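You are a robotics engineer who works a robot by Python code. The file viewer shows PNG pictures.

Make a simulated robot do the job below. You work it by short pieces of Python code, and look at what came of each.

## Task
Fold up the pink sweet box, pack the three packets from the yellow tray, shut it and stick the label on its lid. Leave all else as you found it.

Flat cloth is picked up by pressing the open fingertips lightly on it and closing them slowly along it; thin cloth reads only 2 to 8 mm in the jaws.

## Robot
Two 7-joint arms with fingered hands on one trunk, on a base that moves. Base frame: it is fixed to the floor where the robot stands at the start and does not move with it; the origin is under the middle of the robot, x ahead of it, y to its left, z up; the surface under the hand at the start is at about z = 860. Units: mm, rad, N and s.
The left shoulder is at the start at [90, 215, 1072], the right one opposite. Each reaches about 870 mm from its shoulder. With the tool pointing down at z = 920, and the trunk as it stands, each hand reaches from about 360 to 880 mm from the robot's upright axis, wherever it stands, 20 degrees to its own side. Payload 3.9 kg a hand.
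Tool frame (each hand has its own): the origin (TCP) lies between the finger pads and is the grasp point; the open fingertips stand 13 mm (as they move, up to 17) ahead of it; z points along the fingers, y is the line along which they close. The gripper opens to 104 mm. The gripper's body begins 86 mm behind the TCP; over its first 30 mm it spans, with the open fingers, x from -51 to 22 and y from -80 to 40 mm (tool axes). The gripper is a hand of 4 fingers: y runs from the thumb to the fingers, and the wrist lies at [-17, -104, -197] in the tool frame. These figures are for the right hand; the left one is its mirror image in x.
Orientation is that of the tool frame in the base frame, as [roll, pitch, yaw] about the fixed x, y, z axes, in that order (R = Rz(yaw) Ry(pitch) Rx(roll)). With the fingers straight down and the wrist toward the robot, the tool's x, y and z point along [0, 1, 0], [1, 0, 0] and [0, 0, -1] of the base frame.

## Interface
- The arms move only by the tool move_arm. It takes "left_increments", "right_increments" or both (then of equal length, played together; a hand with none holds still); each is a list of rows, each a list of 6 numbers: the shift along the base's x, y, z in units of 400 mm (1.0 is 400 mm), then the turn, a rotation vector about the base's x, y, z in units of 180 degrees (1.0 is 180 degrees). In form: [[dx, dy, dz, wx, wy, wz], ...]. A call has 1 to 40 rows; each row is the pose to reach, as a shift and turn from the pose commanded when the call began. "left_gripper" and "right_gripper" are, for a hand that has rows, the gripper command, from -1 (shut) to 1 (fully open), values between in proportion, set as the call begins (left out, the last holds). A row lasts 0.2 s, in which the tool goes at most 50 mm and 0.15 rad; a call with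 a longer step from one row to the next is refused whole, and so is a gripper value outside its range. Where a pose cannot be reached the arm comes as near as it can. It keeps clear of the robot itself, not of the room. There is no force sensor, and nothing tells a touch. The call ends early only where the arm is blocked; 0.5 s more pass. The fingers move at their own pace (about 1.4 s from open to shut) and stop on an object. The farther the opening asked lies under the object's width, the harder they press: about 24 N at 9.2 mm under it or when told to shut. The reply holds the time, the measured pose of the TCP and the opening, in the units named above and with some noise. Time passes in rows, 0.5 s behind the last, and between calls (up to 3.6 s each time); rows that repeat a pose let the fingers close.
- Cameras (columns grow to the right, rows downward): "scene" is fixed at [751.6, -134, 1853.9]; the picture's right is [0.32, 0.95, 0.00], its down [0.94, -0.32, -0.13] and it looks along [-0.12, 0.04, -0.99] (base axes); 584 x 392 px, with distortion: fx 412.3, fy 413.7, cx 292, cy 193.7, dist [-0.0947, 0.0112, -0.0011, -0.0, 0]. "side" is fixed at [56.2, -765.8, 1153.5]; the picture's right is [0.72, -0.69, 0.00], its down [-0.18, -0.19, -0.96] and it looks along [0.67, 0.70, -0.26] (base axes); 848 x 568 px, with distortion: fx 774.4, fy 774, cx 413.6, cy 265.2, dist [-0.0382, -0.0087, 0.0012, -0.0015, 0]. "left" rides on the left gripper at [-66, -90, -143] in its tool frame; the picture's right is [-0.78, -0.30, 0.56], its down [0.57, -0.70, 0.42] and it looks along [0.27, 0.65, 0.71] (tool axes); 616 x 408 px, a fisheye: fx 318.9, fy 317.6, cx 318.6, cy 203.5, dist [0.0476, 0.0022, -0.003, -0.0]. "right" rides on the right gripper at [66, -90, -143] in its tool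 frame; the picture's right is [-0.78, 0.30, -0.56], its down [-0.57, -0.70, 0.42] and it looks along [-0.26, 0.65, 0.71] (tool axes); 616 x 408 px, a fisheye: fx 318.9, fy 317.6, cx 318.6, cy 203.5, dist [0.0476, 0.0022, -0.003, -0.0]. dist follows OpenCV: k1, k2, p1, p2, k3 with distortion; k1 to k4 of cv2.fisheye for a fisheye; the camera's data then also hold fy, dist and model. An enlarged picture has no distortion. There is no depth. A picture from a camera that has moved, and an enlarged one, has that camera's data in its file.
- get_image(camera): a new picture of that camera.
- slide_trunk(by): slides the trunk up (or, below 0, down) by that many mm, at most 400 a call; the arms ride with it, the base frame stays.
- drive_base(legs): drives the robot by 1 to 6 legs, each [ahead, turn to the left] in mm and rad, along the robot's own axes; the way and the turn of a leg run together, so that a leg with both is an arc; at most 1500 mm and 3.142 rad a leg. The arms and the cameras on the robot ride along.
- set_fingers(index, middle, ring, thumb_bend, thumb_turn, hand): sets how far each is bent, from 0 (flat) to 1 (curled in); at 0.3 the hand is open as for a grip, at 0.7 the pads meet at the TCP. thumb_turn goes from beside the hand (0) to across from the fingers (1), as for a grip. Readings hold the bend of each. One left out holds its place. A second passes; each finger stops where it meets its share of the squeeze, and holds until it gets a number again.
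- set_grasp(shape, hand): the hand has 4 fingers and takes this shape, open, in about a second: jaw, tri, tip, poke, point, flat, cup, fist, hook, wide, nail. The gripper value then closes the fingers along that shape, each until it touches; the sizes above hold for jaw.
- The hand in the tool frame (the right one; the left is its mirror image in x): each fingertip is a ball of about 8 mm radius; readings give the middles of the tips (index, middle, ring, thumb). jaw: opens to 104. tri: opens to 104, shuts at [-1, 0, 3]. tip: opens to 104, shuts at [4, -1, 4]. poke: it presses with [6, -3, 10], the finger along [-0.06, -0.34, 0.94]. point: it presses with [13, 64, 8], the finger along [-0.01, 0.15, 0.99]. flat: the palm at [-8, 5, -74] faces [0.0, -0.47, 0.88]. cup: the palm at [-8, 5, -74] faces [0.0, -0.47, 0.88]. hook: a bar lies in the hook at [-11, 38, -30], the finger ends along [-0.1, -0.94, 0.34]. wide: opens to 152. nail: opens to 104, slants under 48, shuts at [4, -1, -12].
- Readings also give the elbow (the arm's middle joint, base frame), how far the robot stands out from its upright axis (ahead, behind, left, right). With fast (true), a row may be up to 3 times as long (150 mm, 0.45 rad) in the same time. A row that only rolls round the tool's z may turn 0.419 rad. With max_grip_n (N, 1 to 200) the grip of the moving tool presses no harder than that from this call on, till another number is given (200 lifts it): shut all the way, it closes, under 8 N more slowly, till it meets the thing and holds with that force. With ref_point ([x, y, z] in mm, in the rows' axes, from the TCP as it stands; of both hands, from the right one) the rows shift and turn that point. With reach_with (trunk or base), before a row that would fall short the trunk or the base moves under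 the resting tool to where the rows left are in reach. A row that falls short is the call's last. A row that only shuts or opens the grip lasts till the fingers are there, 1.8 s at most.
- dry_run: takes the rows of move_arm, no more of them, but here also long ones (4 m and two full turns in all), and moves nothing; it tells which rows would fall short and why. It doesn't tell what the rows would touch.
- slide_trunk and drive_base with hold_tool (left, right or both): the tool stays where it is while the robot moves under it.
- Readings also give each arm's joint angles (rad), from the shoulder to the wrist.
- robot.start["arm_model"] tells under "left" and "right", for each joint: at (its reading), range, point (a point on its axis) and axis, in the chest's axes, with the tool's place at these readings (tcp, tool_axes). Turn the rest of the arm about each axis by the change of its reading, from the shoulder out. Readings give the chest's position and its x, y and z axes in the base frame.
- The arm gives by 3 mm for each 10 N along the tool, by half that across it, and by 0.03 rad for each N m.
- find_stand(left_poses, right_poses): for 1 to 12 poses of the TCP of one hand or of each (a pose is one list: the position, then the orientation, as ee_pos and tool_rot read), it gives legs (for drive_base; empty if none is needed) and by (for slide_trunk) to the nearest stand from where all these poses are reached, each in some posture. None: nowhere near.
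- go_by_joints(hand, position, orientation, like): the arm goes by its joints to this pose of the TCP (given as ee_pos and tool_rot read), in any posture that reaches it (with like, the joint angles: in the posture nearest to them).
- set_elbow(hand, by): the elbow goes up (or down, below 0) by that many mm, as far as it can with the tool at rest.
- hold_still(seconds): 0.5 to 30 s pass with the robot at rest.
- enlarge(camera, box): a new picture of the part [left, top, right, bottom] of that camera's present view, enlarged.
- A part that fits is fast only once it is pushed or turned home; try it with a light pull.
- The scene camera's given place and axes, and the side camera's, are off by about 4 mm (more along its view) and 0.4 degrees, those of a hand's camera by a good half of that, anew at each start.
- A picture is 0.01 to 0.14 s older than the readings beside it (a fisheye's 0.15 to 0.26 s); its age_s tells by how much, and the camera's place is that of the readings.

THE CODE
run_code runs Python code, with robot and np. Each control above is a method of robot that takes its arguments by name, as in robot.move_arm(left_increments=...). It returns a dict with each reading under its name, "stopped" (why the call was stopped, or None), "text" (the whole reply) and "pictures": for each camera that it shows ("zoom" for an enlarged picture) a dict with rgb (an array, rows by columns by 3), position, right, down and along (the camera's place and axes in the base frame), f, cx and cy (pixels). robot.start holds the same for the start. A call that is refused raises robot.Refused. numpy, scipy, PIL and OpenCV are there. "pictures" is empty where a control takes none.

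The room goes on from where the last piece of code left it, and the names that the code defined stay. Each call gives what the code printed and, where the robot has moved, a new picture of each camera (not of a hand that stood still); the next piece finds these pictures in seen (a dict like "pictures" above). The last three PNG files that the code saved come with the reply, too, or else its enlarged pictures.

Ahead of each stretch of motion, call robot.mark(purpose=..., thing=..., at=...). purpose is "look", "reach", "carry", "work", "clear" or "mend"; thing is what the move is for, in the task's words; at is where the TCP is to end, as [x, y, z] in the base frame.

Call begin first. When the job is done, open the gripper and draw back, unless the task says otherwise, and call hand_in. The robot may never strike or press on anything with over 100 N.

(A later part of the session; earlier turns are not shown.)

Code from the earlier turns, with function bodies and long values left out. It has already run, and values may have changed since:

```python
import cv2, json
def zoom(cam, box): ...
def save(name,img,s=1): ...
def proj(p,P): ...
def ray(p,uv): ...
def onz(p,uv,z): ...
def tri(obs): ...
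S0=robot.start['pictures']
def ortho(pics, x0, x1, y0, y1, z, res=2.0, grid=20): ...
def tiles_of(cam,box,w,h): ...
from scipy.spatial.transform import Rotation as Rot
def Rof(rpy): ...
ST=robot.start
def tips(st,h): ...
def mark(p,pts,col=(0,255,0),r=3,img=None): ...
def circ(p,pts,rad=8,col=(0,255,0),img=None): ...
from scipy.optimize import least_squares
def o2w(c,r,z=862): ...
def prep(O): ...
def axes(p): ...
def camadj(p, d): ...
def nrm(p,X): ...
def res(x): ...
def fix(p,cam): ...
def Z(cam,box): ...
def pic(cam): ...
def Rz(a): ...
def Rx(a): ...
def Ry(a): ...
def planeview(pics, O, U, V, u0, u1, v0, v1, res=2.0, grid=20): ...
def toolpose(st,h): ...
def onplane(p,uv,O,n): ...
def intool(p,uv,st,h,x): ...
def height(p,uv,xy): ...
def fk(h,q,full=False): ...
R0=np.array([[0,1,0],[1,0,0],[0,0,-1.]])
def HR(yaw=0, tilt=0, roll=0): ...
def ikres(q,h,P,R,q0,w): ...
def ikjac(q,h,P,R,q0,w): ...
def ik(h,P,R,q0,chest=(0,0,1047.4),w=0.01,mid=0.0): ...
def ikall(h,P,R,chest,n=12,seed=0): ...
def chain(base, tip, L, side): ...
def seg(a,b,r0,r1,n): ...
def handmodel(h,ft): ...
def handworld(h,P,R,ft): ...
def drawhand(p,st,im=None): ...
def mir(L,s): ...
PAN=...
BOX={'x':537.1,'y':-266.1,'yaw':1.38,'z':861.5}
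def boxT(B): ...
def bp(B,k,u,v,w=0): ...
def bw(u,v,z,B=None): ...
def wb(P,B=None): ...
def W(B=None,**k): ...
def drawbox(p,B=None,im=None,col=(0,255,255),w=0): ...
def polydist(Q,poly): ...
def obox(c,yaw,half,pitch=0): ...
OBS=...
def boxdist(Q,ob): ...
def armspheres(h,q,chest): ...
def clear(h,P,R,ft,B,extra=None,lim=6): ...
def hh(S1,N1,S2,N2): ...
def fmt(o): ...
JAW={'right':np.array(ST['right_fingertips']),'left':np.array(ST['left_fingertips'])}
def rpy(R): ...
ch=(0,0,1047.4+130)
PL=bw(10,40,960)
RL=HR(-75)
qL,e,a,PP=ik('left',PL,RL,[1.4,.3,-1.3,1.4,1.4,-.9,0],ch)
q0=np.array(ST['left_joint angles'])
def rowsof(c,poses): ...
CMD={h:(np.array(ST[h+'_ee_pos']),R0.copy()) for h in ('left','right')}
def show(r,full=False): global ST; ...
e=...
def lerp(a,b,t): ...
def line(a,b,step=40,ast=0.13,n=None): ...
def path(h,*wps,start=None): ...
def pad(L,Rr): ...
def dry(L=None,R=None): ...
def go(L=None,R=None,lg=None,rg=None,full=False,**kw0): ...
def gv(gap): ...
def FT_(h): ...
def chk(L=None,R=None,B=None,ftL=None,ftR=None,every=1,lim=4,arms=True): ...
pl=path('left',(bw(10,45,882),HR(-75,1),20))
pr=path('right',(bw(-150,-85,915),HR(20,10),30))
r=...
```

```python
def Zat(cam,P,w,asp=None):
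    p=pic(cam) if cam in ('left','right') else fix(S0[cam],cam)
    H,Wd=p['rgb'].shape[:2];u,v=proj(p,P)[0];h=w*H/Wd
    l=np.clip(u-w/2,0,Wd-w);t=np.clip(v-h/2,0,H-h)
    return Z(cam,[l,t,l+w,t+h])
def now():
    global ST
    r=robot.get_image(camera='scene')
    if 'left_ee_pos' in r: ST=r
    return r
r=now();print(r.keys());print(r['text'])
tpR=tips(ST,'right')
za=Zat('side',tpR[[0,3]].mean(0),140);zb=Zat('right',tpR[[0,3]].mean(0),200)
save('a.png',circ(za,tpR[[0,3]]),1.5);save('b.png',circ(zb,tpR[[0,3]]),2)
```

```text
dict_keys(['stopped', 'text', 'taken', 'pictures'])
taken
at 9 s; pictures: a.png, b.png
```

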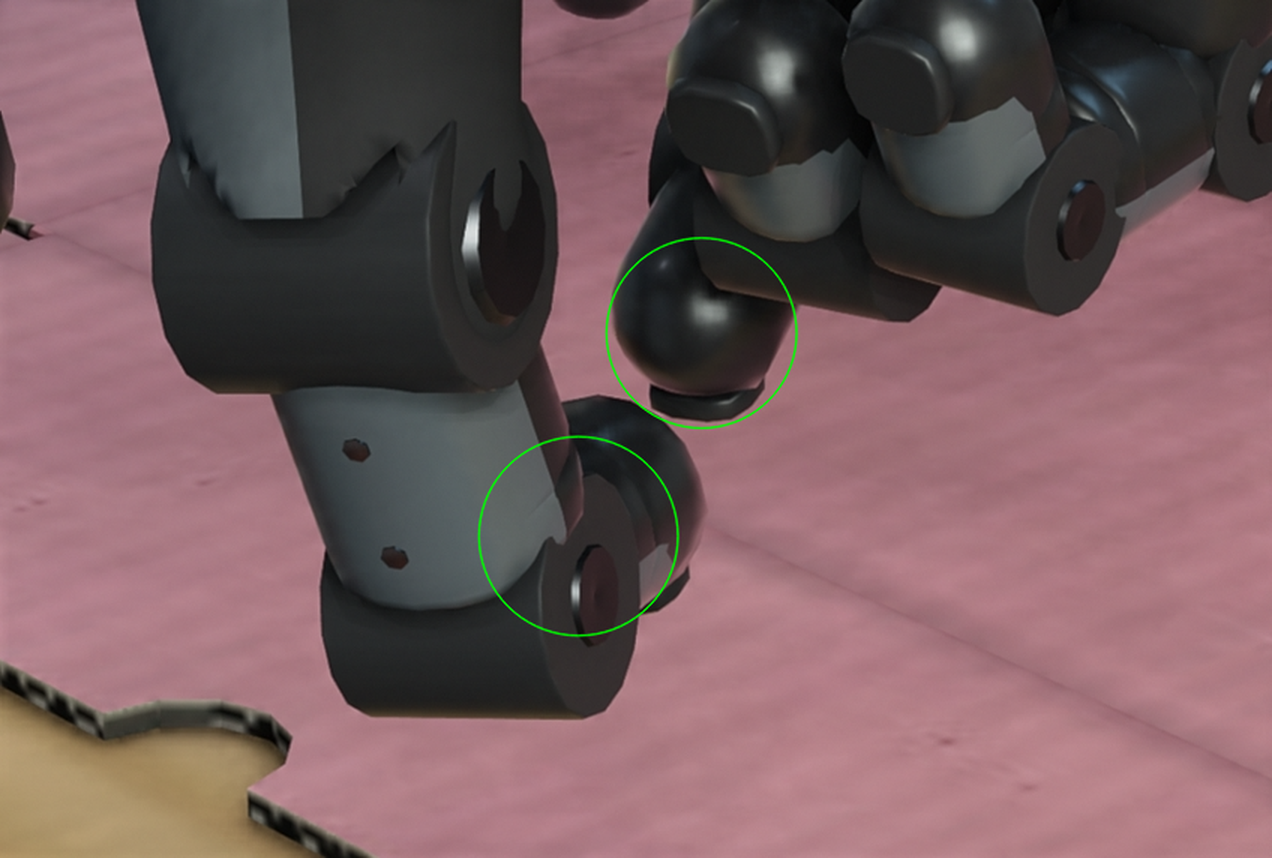

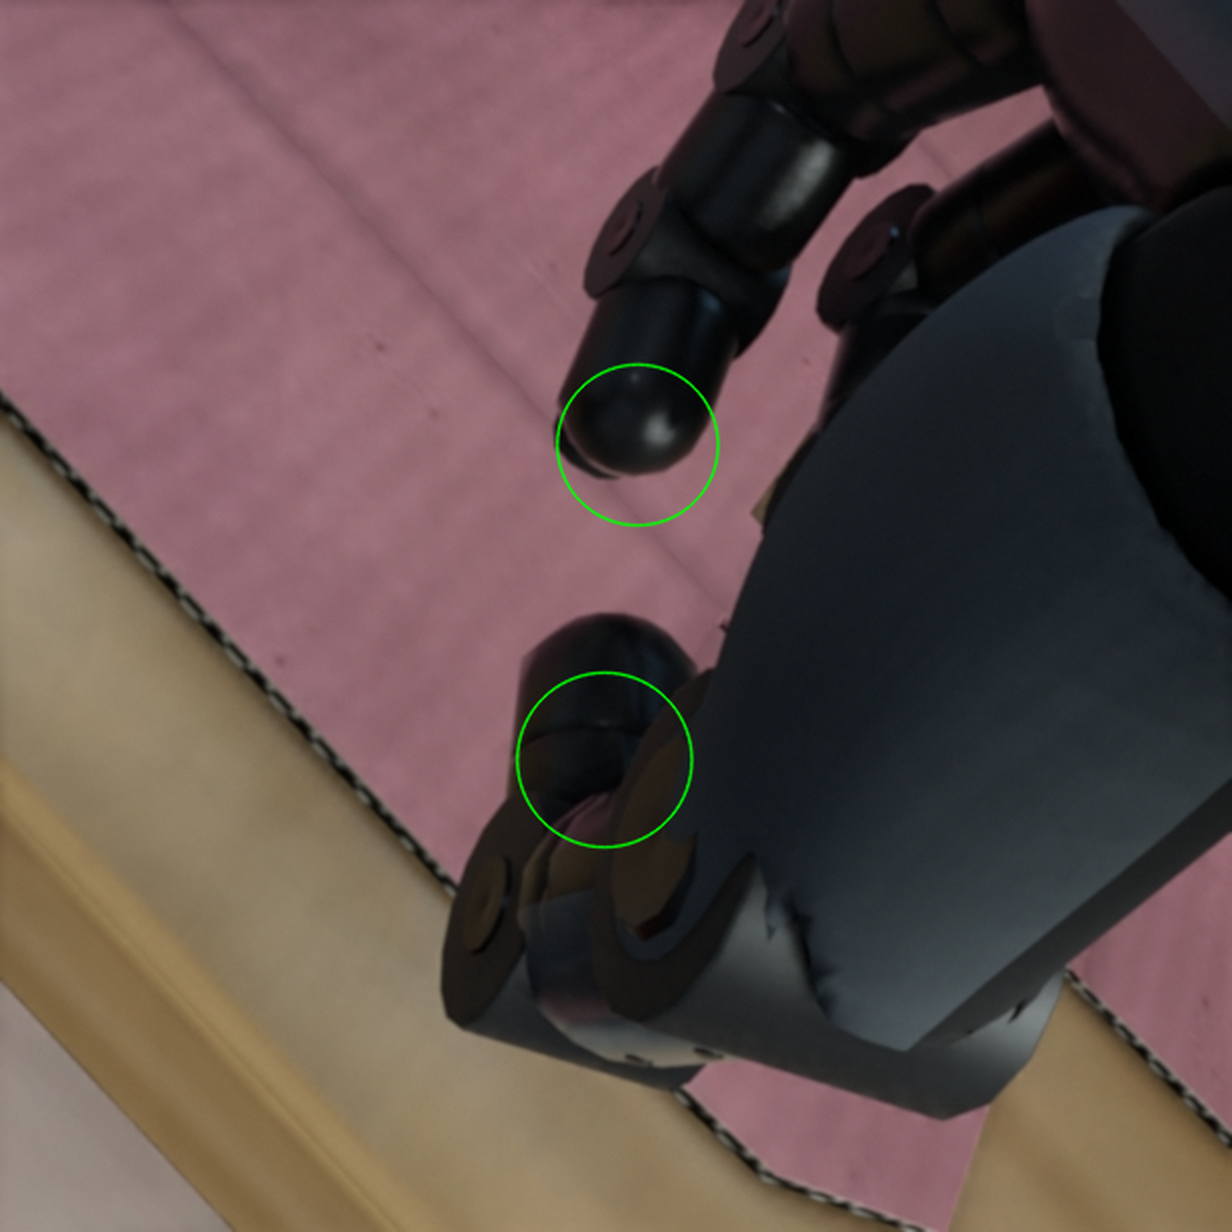

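```python
CIT={}
for h in ('left','right'):
    P,R=toolpose(robot.start,h);CIT[h]=(R.T@(S0[h]['position']-P),R.T@axes(S0[h]))
print(CIT)
CIT['right']=(np.array([66.,-90,-143]),CIT['right'][1]);CIT['left']=(np.array([-66.,-90,-143]),CIT['left'][1])
def livepose(h):
    p=robot.get_image(camera=h)['pictures'][h];R=axes(p)@np.linalg.inv(CIT[h][1]);U,_,Vt=np.linalg.svd(R);R=U@Vt
    return p['position']-R@CIT[h][0],R
def dev(h):
    P,R=livepose(h);return (P-CMD[h][0]).round(1),np.degrees(Rot.from_matrix(R@CMD[h][1].T).as_rotvec()).round(2)
print(dev('left'),dev('right'))
def intool2(p,uv,PR,x):
    P,R=PR;X=onplane(p,uv,P+R[:,0]*x,R[:,0]);return ((X-P)@R)[0].round(1)
PR=livepose('right')
print('thIP',intool2(za,np.array((596,596))/1.5,PR,-10),intool2(zb,np.array((485,905))/2,PR,11))
print('thMCP',intool2(za,np.array((507,245))/1.5,PR,-13),intool2(zb,np.array((650,875))/2,PR,13))
print('thball',intool2(zb,np.array((610,700))/2,PR,1),(tri([(zb,np.array((610,700))/2),(za,np.array((603,500))/1.5)])[0]-PR[0])@PR[1])
print('idxball',(tri([(zb,np.array((637,400))/2),(za,np.array((702,305))/1.5)])[0]-PR[0])@PR[1])
print('idxDIP',intool2(zb,np.array((622,228))/2,PR,18),'PIP',intool2(zb,np.array((757,20))/2,PR,21))
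print('idx nail tip',intool2(za,np.array((706,408))/1.5,PR,8),(tri([(zb,np.array((590,462))/2),(za,np.array((706,408))/1.5)])[0]-PR[0])@PR[1])
print('th nail corner',intool2(za,np.array((688,580))/1.5,PR,-4.5))
print(robot.dry_run(right_increments=[[0]*6])['text'])
```

```text
{'left': (array([ -64.873,  -91.563, -143.354]), array([[-0.776,  0.573,  0.264],
       [-0.297, -0.701,  0.648],
       [ 0.557,  0.424,  0.714]])), 'right': (array([  66.138,  -90.334, -143.054]), array([[-0.775, -0.574, -0.264],
       [ 0.298, -0.7  ,  0.649],
       [-0.557,  0.424,  0.714]]))}
(array([-0.5,  0.6,  1.3]), array([-0.16, -0.12,  0.12])) (array([ 2.5,  1.5, -1.2]), array([ 0.1 , -0.11, -0.16]))
thIP [-10.  -32.2 -15.8] [ 11.  -43.2 -26.1]
thMCP [-13.  -41.7 -53.4] [ 13.  -46.9 -52. ]
thball [  1.  -16.4 -13.7] [  0.015 -15.254 -11.768]
idxball [  8.06   14.75  -10.969]
idxDIP [ 18.   29.1 -14.9] PIP [ 21.   43.4 -35.5]
idx nail tip [ 8.  13.  -1.6] [ 6.864 11.346 -2.885]
th nail corner [ -4.5 -11.4  -2.8]
every row is in reach
right fingertips at the last pose, as now bent (base frame): [[395.0, -344.0, 929.0], [382.0, -369.0, 960.0], [384.0, -389.0, 967.0], [369.0, -361.0, 924.0]]
at 9 s; pictures: scene, side
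```

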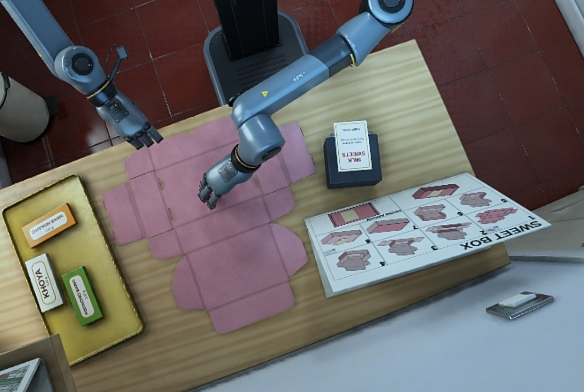

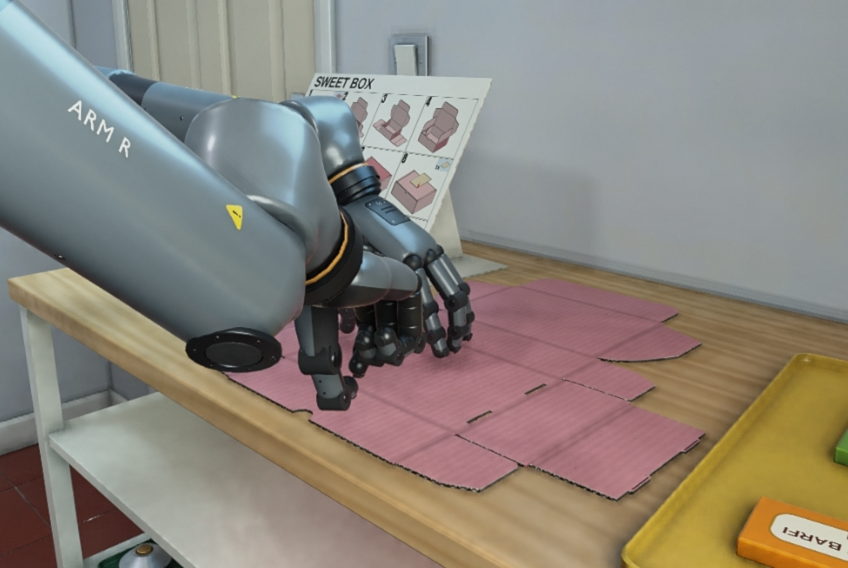

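```python
NT=np.array([0.5,-10.5,-2.3])
def at(X,R,pt): return (np.array(X,float)-R@np.array(pt,float),R)
Rn=HR(15,8)
pl=path('left',(bw(10,45,877),HR(-75,1),10),(bw(10,45,871),HR(-75,1),2))
pr=path('right',(*at(bw(-148,-85,868),Rn,NT),20),(*at(bw(-147,-85,859.5),Rn,NT),3))
if dry(pl,pr):
    r=robot.set_fingers(index=0.93,hand='right');show(r,True)
    robot.mark(purpose='reach',thing='front wall of the pink sweet box',at=pr[-1][0].round().tolist())
    go(pl,pr,full=True)
    X=bw(-145,-85,865)
    za=Zat('side',X,140);zb=Zat('right',X,140)
    save('a.png',drawbox(za,w=1.5),1.3);save('b.png',zb['rgb'],1.5)
```

```text
DRY ['every row is in reach']
t 10.8 stopped None chest [-0.1, 0.7, 1176.5]
  left [ 547.2 -220.8  881.9] dev [ 1.2  0.1 -0.1] [-0.2 -0.1 -0. ] gap 103.7 q [ 1.33  0.26 -1.34  1.36  1.32 -0.79  0.05]
     jaw [0.3, 0.3, 0.3, 0.3, 0.98] [[-10.7, 58.2, 3.6], [11.0, 59.9, 3.2], [35.1, 59.6, 0.3], [0.3, -59.8, 0.8]] [368.5, 198.8, 1121.5]
  right [ 390.5 -355.9  913.1] dev [ 1.3 -1.2 -1.9] [ 0.1  0.  -0.2] gap 9.8 q [ 1.4   2.33 -2.21  2.31 -0.64  0.11  1.94]
     fingers [0.9, 0.93, 0.95, 0.5, 1.0] [[7.1, -13.1, -37.0], [-11.3, -3.7, -45.8], [-29.7, -7.0, -53.9], [1.0, -15.8, -13.0]] [-19.7, -478.8, 1271.6]
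t 12.3 stopped None chest [-0.9, -0.7, 1175.4]
  left [ 545.9 -221.   874.5] dev [-0.1 -0.1  3.5] [-0.5 -0.3  0. ] gap 103.5 q [ 1.32  0.25 -1.35  1.35  1.3  -0.77  0.05]
     jaw [0.3, 0.31, 0.3, 0.3, 0.98] [[-10.7, 58.2, 3.6], [10.7, 58.8, 4.6], [35.1, 59.6, 0.3], [0.3, -59.8, 0.8]] [369.9, 195.7, 1116.6]
  right [ 402.3 -352.2  858.5] dev [-0.4  0.1 -0.2] [-0.   0.1  0.1] gap 16.0 q [ 1.6   2.15 -2.52  2.23 -0.65 -0.09  1.98]
     fingers [0.93, 0.93, 0.95, 0.5, 1.0] [[6.7, -13.7, -42.7], [-11.3, -3.7, -45.8], [-29.7, -7.0, -53.9], [1.0, -15.8, -13.0]] [28.0, -497.2, 1254.6]
  TXT ["left joints allow a turn about the tool's z of: [0.698, -1.745]", "right joints allow a turn about the tool's z of: [0.873, 0.0]"]
at 12 s; pictures: scene, right, left, side, a.png, b.png
```

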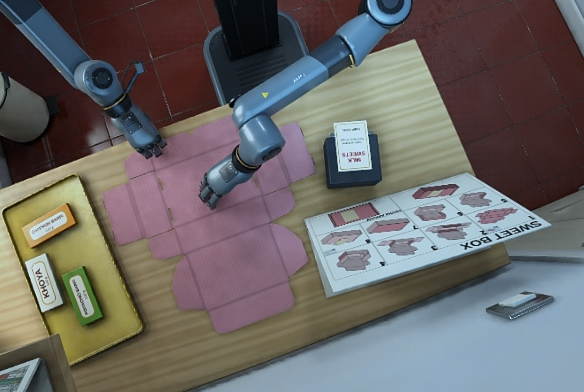

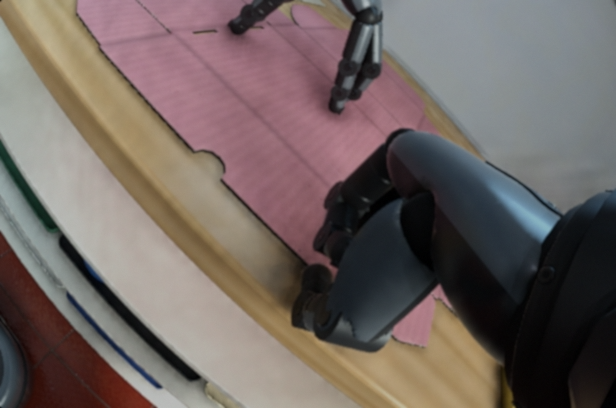

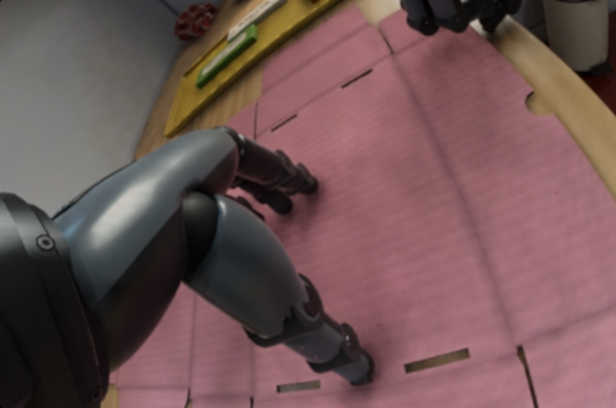

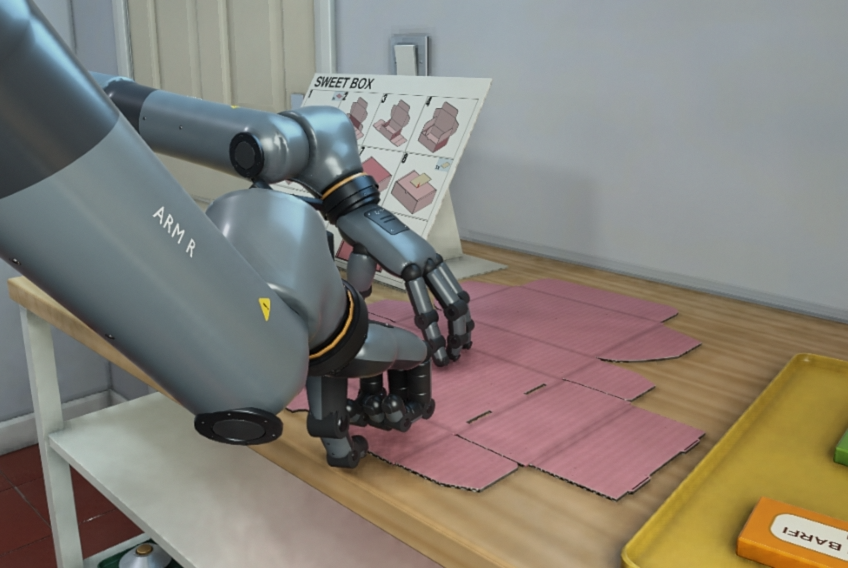

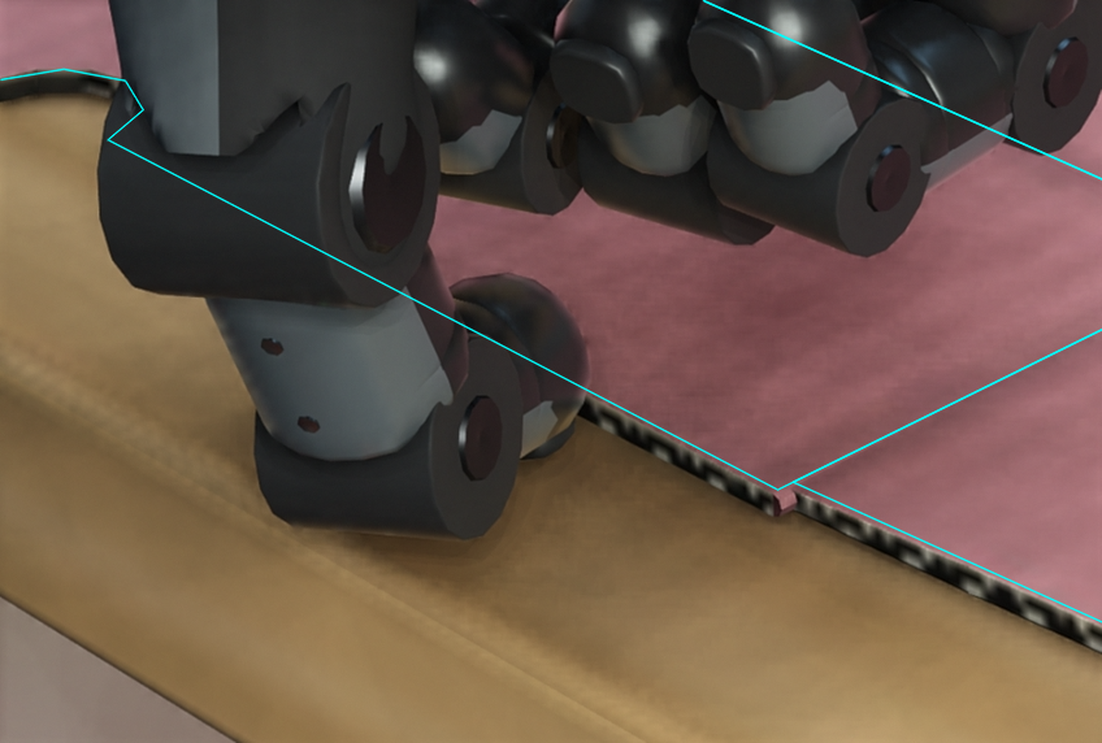

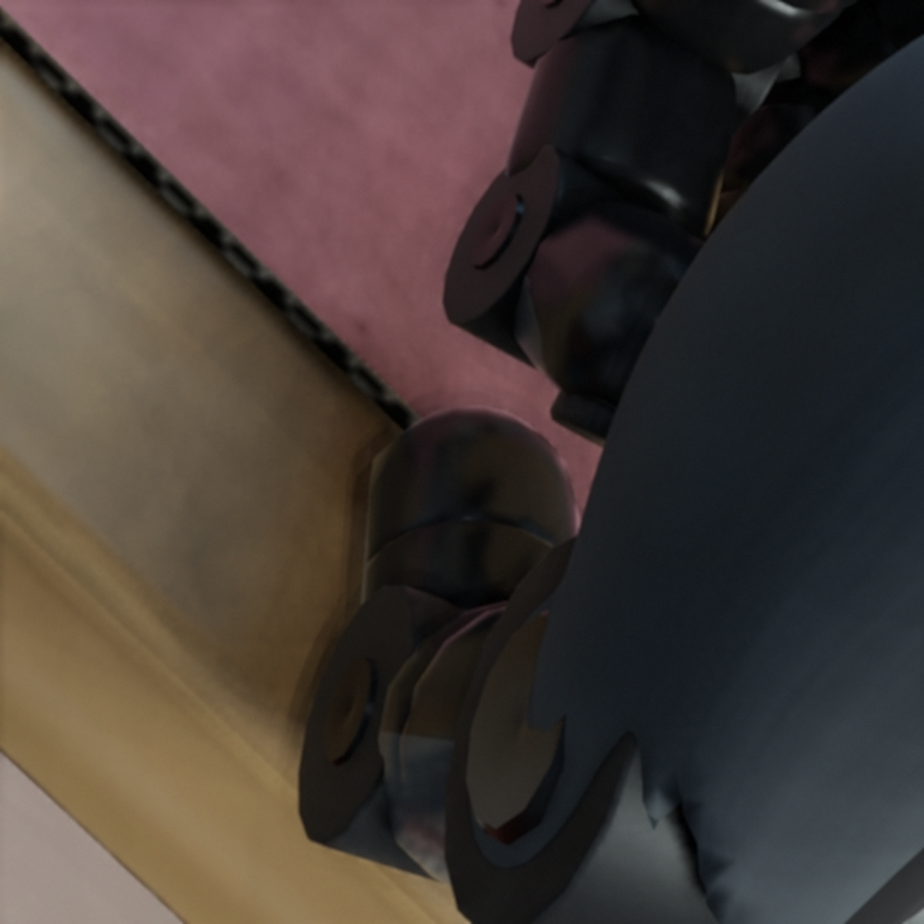

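```python
pts=[(-145,858.5),(-142,858.5),(-139.5,858.7),(-139,860.5),(-138.8,863),(-138.5,867),(-138,871),(-137.2,876)]
pr=[at(bw(u,-85,z),Rn,NT) for u,z in pts]
robot.mark(purpose='work',thing='front wall of the pink sweet box',at=pr[-1][0].round().tolist())
go(None,pr,full=True)
X=bw(-135,-95,872)
za=Zat('side',X,200);zb=Zat('right',X,200)
save('a.png',drawbox(za,w=1.5),1.3);save('b.png',zb['rgb'],1.5)
```

```text
t 14.4 stopped None chest [-0.8, -1.2, 1175.4]
  left [ 545.7 -224.3  872.7] dev [-0.3 -3.4  1.7] [-0.5 -0.3  0. ] gap 94.4 q [ 1.32  0.25 -1.35  1.35  1.3  -0.77  0.05]
     jaw [0.3, 0.29, 0.3, 0.4, 0.97] [[-10.7, 58.2, 3.6], [11.3, 61.2, 4.0], [35.1, 59.6, 0.3], [-1.3, -58.7, 1.0]] [371.5, 194.4, 1114.5]
  right [ 411.7 -352.9  874.6] dev [-0.8 -0.8 -0.6] [-0.   0.1  0.1] gap 16.4 q [ 1.39  2.14 -2.27  2.26 -0.51 -0.09  1.91]
     fingers [0.93, 0.93, 0.95, 0.5, 1.0] [[6.7, -13.7, -42.7], [-11.3, -3.7, -45.8], [-29.7, -7.0, -53.9], [1.0, -15.8, -13.0]] [35.4, -493.7, 1266.3]
  TXT ["right joints allow a turn about the tool's z of: [0.698, -0.175]"]
at 15 s; pictures: scene, right, left, side, a.png, b.png
```

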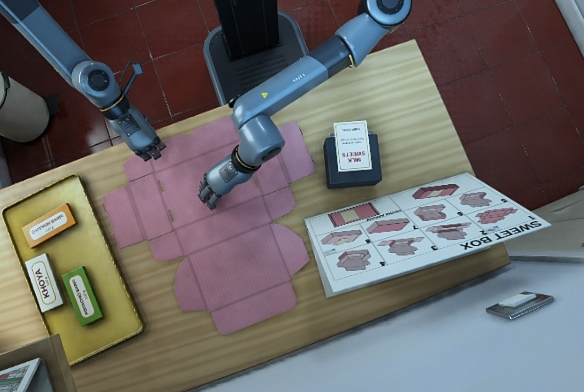

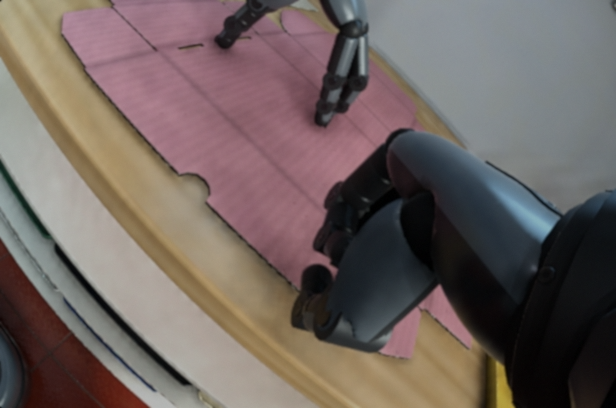

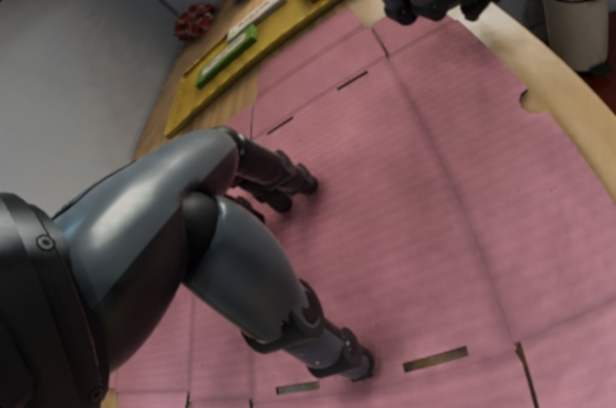

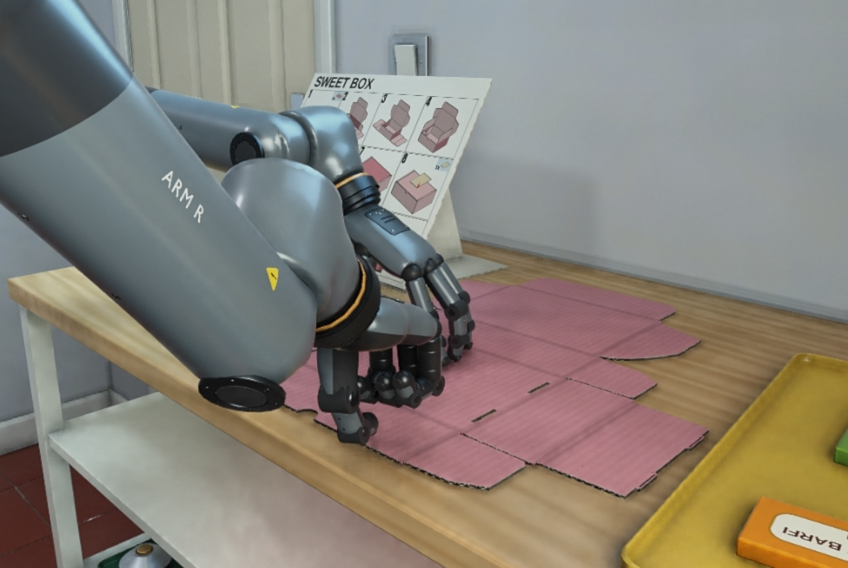

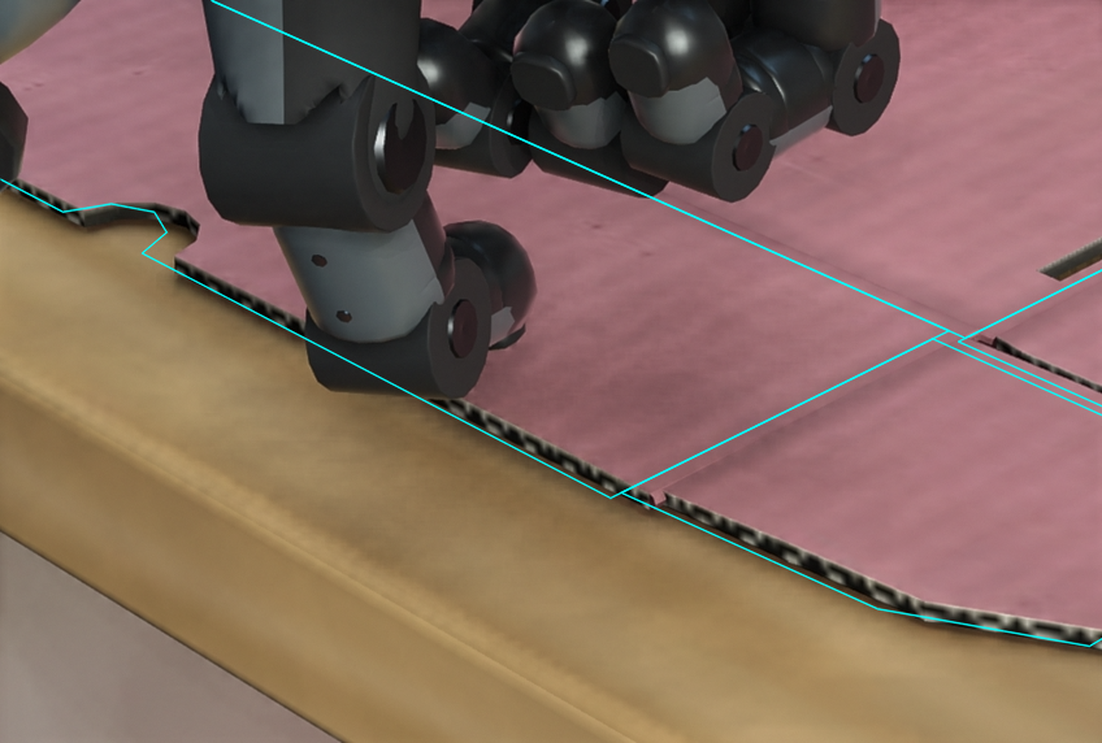

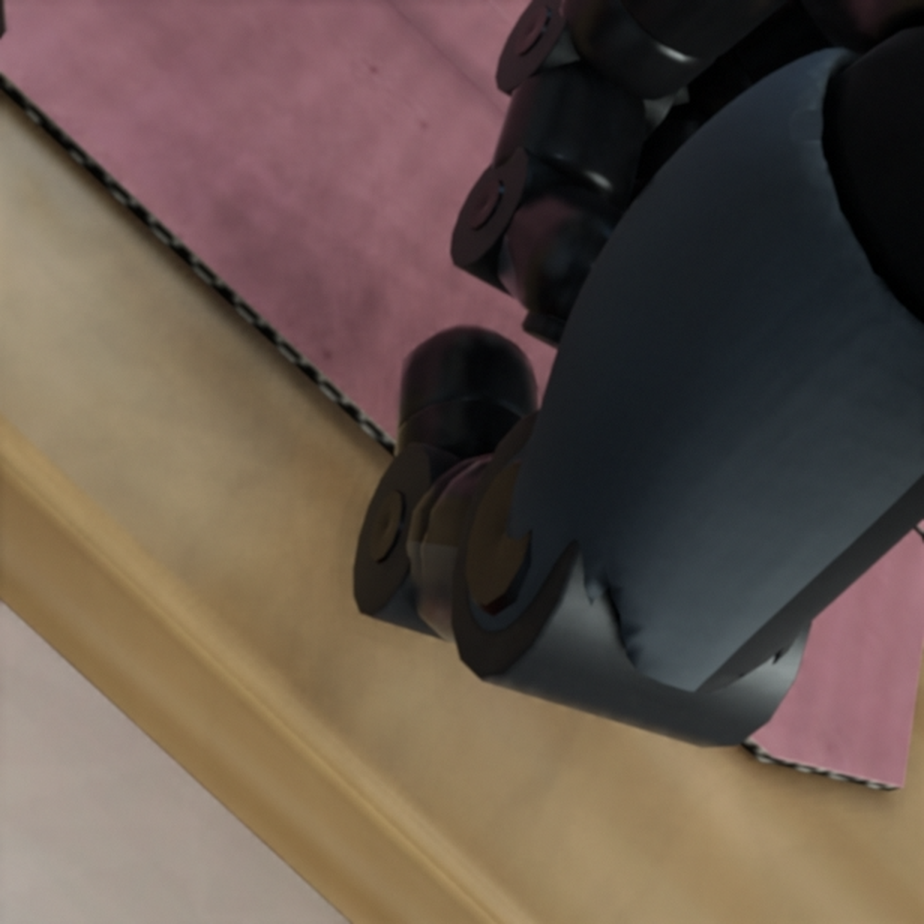

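```python
def pinkness(rgb):
    f=rgb.astype(np.float32);s=f.sum(-1)+25
    return cv2.GaussianBlur((f[...,0]+f[...,2]*0.6-1.6*f[...,1])/s,(0,0),0.8),cv2.GaussianBlur(f.mean(-1),(0,0),0.8)
def samp(im,uv): return cv2.remap(im,uv[...,0].astype(np.float32),uv[...,1].astype(np.float32),cv2.INTER_LINEAR,borderValue=np.nan)
def edgepts(panels,step=6):
    E=[]
    for k in panels:
        A=np.array(PAN[k][3],float)
        for a,b in zip(A,np.roll(A,-1,0)):
            L=np.linalg.norm(b-a)
            if L<14: continue
            for t in np.arange(4,L-3,step): E.append((k,a+(b-a)*t/L,(b-a)/L))
    return E
def occl(p,X):
    m=np.zeros(len(X),bool)
    for h in ('left','right'):
        S,N=handworld(h,*toolpose(ST,h),FT_(h));S=np.vstack([S,armspheres(h,np.array(ST[h+'_joint angles']),ST['chest position'])]) if abs(ST['robot x, y, heading'][2])<.05 else S
        d=X-p['position'];L=np.linalg.norm(d,axis=1);d=d/L[:,None];c=S[:,:3]-p['position'];t=d@c.T
        dist=np.sqrt(np.maximum((c*c).sum(1)[None]-t*t,0));m|=((dist<S[:,3]+5)&(t>25)&(t<L[:,None]+10)).any(1)
    return m
def fitbox(pics,params,panels=None,B=None,rng=(8,4,2),verbose=True):
    B=dict(B or BOX);E=edgepts(panels or list(PAN));PK=[pinkness(p['rgb']) for p in pics]
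    ks=np.array([e[0] for e in E]);Q=np.array([[*e[1],0] for e in E]);Dq=np.array([[*e[2],0] for e in E])
    def world(B,w):
        T=boxT(B);X=np.zeros_like(Q);D=X.copy();Nn=X.copy()
        for k in set(ks):
            m=ks==k;X[m]=Q[m]@T[k][0].T+T[k][1];D[m]=Dq[m]@T[k][0].T;Nn[m]=T[k][0][:,2]
        return X,D,Nn
    for rg in rng:
        X,D,Nn=world(B,0);obs=[]
        for p,(pk,br) in zip(pics,PK):
            sg=np.sign(((p['position']-X)*Nn).sum(1))[:,None]*1.5;Xs=X+Nn*sg
            uv=proj(p,Xs);t=proj(p,Xs+D)-uv;t/=np.linalg.norm(t,axis=1,keepdims=True)+1e-9;n=np.c_[-t[:,1],t[:,0]]
            sc=np.median(np.linalg.norm(proj(p,Xs+p['right'])-uv,axis=1));s=np.arange(-rg*sc-4,rg*sc+4.1,0.5)
            pr=samp(pk,uv[:,None]+n[:,None]*s[None,:,None]);g=np.abs(pr[:,6:]-pr[:,:-6]);g=np.nan_to_num(g);j=g.argmax(1);gm=g.max(1)
            ok=(gm>0.035)&(j>1)&(j<g.shape[1]-2)&~np.isnan(pr).any(1)&~occl(p,Xs)&(((Xs-p['position'])@p['along'])>5)
            obs.append((p,ok,sg,(uv+n*s[j+3][:,None]),n,sc))
        def f(x):
            X,D,Nn=world({**B,**dict(zip(params,x))},0)
            return np.concatenate([(((proj(p,X+Nn*sg)-uv)*n).sum(1)/sc)[ok] for p,ok,sg,uv,n,sc in obs]+[0.01*(x-x0)])
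        x0=np.array([B.get(k,0.) for k in params]);s_=least_squares(f,x0,loss='cauchy',f_scale=max(0.5,rg/5));B.update(dict(zip(params,s_.x.tolist())))
    if verbose: print('fit',{k:round(B[k],2) for k in params},'n',len(s_.fun),'inl',int((np.abs(s_.fun)<0.8).sum()))
    return B
def top(B=None,w=260,du=60):
    return Zat('scene',bp(B or BOX,'base',du,0),w)
zt=[Zat('scene',bp(BOX,'base',u,v),170) for u,v in ((-20,-130),(-20,130),(230,0))]
BOX=fitbox(zt,['x','y','yaw'])
zt0=top(w=330,du=100);save('a.png',drawbox(zt0,w=1.5),2)
ze=[Zat('scene',[362,y,860],130) for y in (-560,-250,-60,120)]
save('b.png',planeview(ze+[Zat('right',[362,-270,860],250)][:0],[0,0,860],[0,-1,0],[1,0,0],-150,650,320,420,2))
save('c.png',planeview([pic('right')],[0,0,860],[0,-1,0],[1,0,0],50,400,320,420,4,10))
```

```text
fit {'x': 539.97, 'y': -267.11, 'yaw': 2.44} n 295 inl 228
at 19 s; pictures: a.png, b.png, c.png
```

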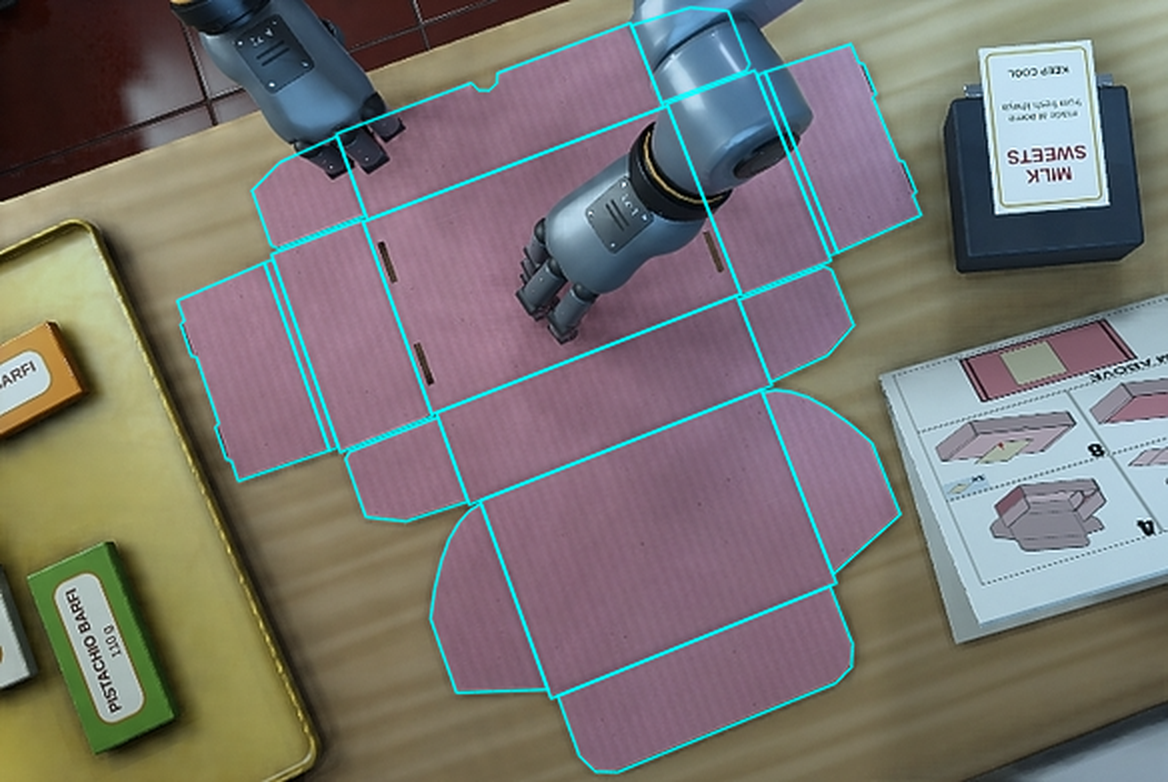

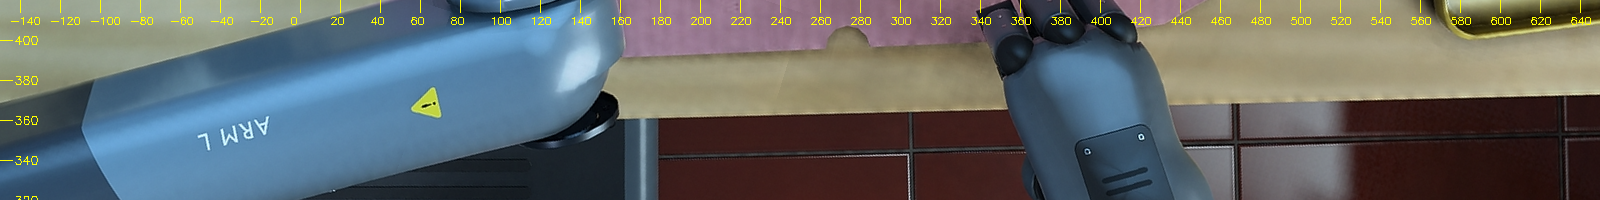

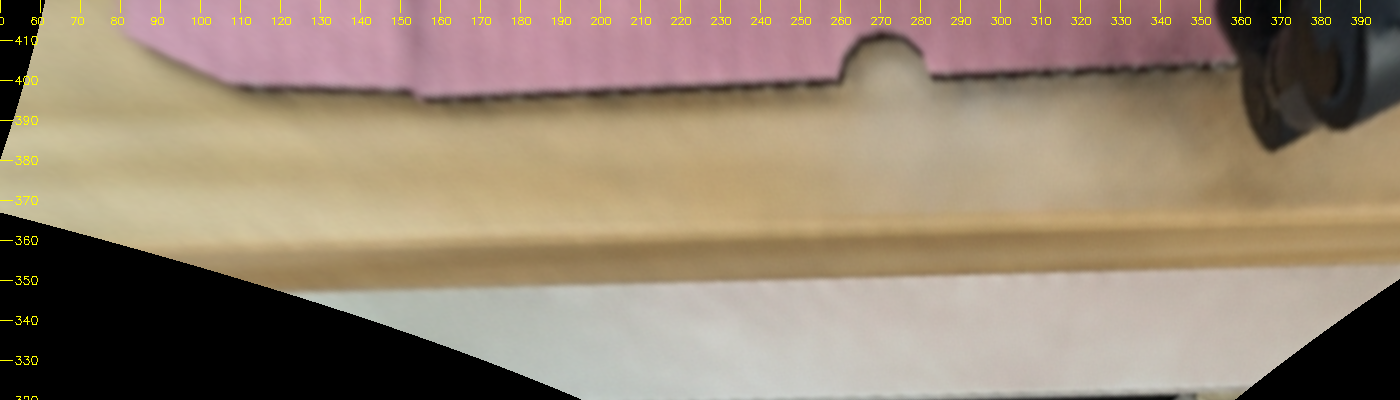

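```python
OBS['table']=obox([363+325,-250+325*0.024,845],1.38,[325,700,15])
print(robot.dry_run(left_increments=[[0]*6])['text']);print(dev('left'),CMD['left'][0])
P,R=livepose('left');tl=P+JAW['left']@R.T;print(tl)
za=Zat('right',tl[1],110);zb=Zat('right',tl[3],110);zc=Zat('side',tl[1],140);zd=Zat('left',tl[3],160)
save('a.png',np.hstack([circ(za,tl),circ(zb,tl),circ(zd,tl)]));save('b.png',circ(zc,tl))
```

```text
every row is in reach
left fingertips at the last pose, as now bent (base frame): [[550.0, -281.0, 869.0], [572.0, -276.0, 868.0], [595.0, -270.0, 872.0], [531.0, -168.0, 869.0]]
(array([-0.7, -1.7,  4.3]), array([-0.45, -0.26, -0.01])) [ 546.013 -220.872  871.   ]
[[ 550.081 -281.695  873.243]
 [ 571.478 -277.712  873.739]
 [ 594.653 -271.115  876.687]
 [ 530.171 -164.834  872.914]]
at 22 s; pictures: scene, side, a.png, b.png
```

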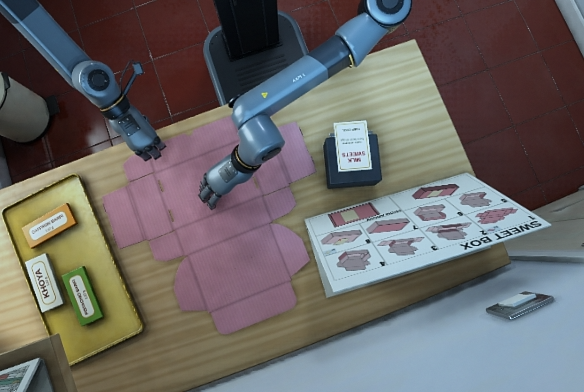

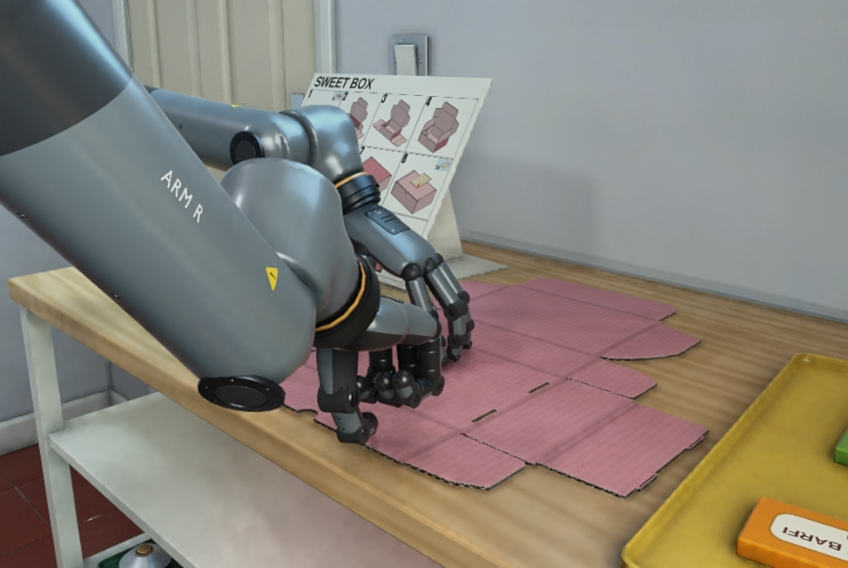

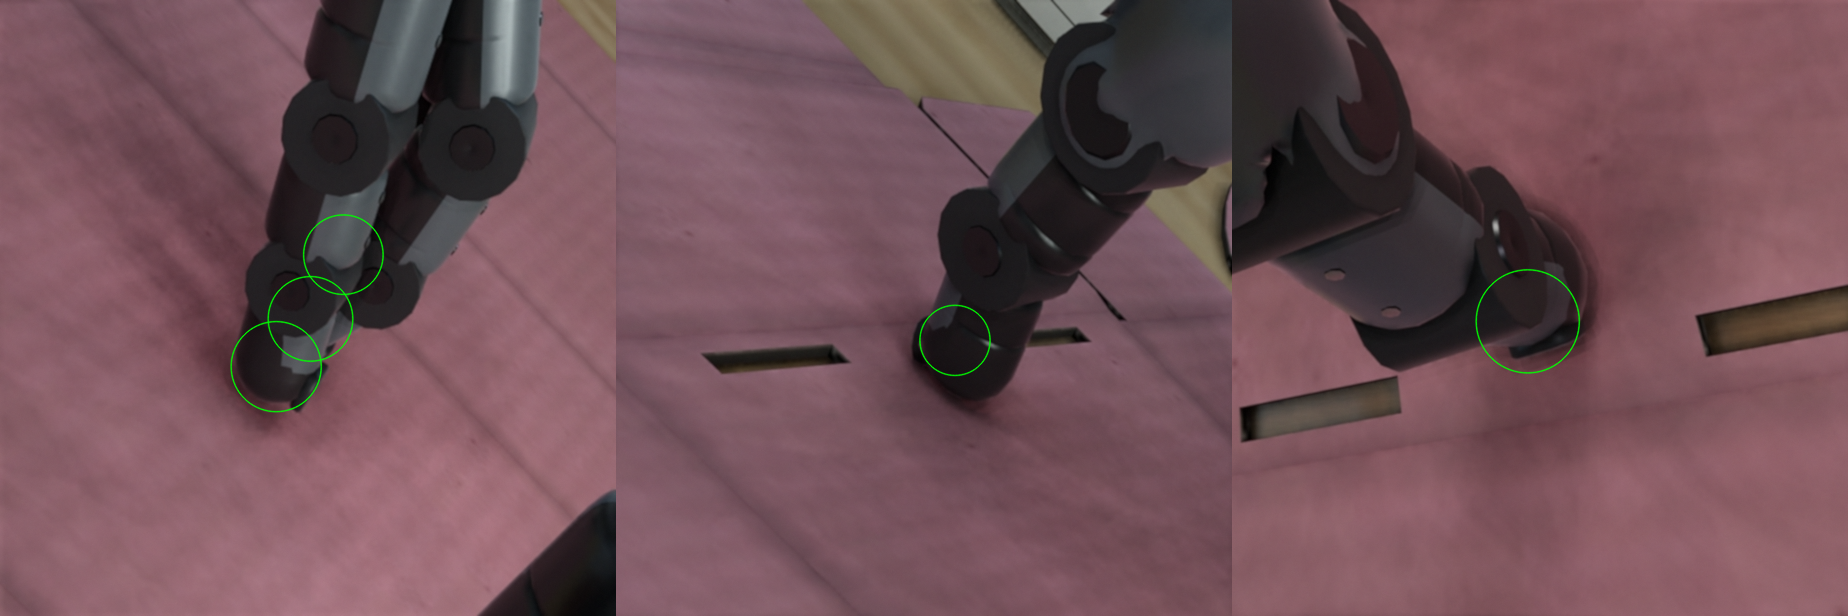

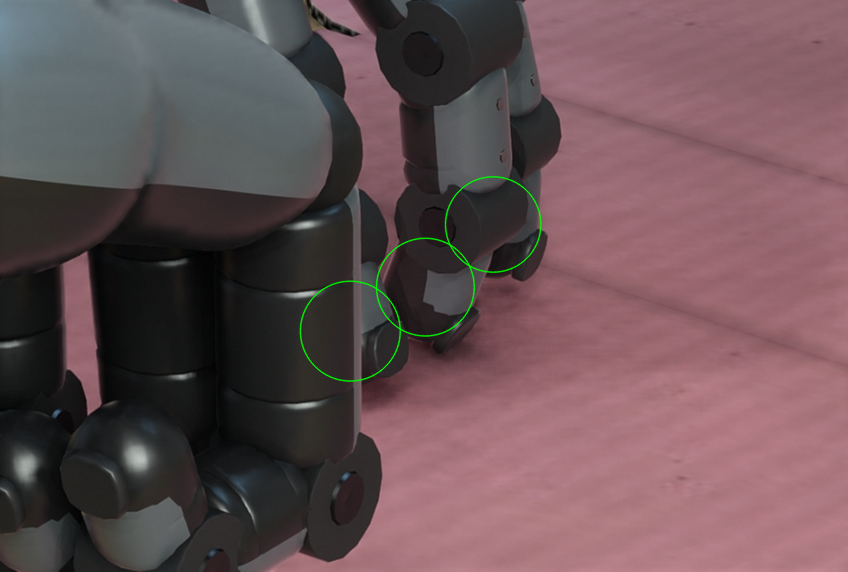

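```python
robot.mark(purpose='mend',thing='hold on the pink sweet box',at=bw(-15,60,871).round().tolist())
go(path('left',(CMD['left'][0]+[0,0,10],HR(-75,0.5),10),(bw(-15,60,888),HR(-75,0.5),30)))
r=robot.set_grasp(shape='tip',hand='left');show(r,True)
b0=np.array(ST['robot x, y, heading'])
r=robot.drive_base(legs=[[-85,0]],hold_tool='left')
b1=np.array(r['robot x, y, heading']);print(b0,b1)
def ride(h,b0,b1):
    Rd=Rz(b1[2]-b0[2]);P,R=CMD[h];CMD[h]=(Rd@(P-[*b0[:2],0])+[*b1[:2],0],Rd@R)
ride('right',b0,b1);show(r,True)
```

```text
t 22.9 stopped None chest [-0.8, -0.4, 1175.4]
  left [ 521.8 -208.4  887.7] dev [-0.6 -0.6 -0.3] [-0.1 -0.1  0.1] gap 103.9 q [ 1.31  0.34 -1.35  1.52  1.24 -0.82  0.16]
  right [ 412.6 -352.9  875.3] dev [ 0.1 -0.8  0.1] [-0.   0.1  0.1] gap 16.4 q [ 1.39  2.14 -2.27  2.26 -0.51 -0.09  1.91]
  TXT ["left joints allow a turn about the tool's z of: [1.047, -1.92]"]
t 23.8 stopped None chest [-0.5, -1.1, 1175.4]
  left [ 521.5 -208.6  887.9] dev [-0.9 -0.8 -0.1] [-0.1  0.  -0. ] gap 98.3 q [ 1.31  0.34 -1.35  1.52  1.24 -0.82  0.16]
     tip [0.32, 0.91, 0.93, 0.3, 0.97] [[-11.7, 58.0, 2.7], [11.8, -2.7, -43.4], [30.1, -7.3, -51.9], [-0.3, -60.3, 1.1]] [370.0, 219.7, 1119.9]
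  right [ 412.7 -354.1  874.9] dev [ 0.2 -2.  -0.3] [-0.   0.1  0.1] gap 16.4 q [ 1.39  2.14 -2.27  2.26 -0.51 -0.09  1.91]
     fingers [0.93, 0.93, 0.95, 0.5, 1.0] [[6.7, -13.7, -42.7], [-11.3, -3.7, -45.8], [-29.7, -7.0, -53.9], [1.0, -15.8, -13.0]] [35.4, -493.7, 1266.3]
[ 0.7   -0.3   -0.001] [-84.2    -2.3    -0.003]
t 26.2 stopped None chest [-84.6, -0.1, 1177.1]
  left [ 519.8 -208.4  888.1] dev [-2.6 -0.6  0.1] [-0.   0.1 -0.1] gap 97.8 q [ 1.37  0.16 -1.25  1.04  1.5  -0.85 -0.25]
     tip [0.32, 0.93, 0.95, 0.3, 0.97] [[-11.7, 58.0, 2.7], [10.5, -2.7, -46.2], [29.4, -6.9, -54.2], [-0.3, -60.3, 1.1]] [282.1, 166.6, 1123.4]
  right [ 326.5 -352.1  874.3] dev [-0.4  2.8 -0.9] [0.  0.1 0.2] gap 16.4 q [ 1.42  2.13 -2.3   2.26 -0.52 -0.09  1.92]
     fingers [0.93, 0.93, 0.95, 0.5, 1.0] [[6.7, -13.7, -42.7], [-11.3, -3.7, -45.8], [-29.7, -7.0, -53.9], [1.0, -15.8, -13.0]] [-52.8, -493.9, 1265.9]
at 26 s; pictures: scene, right, left, side
```

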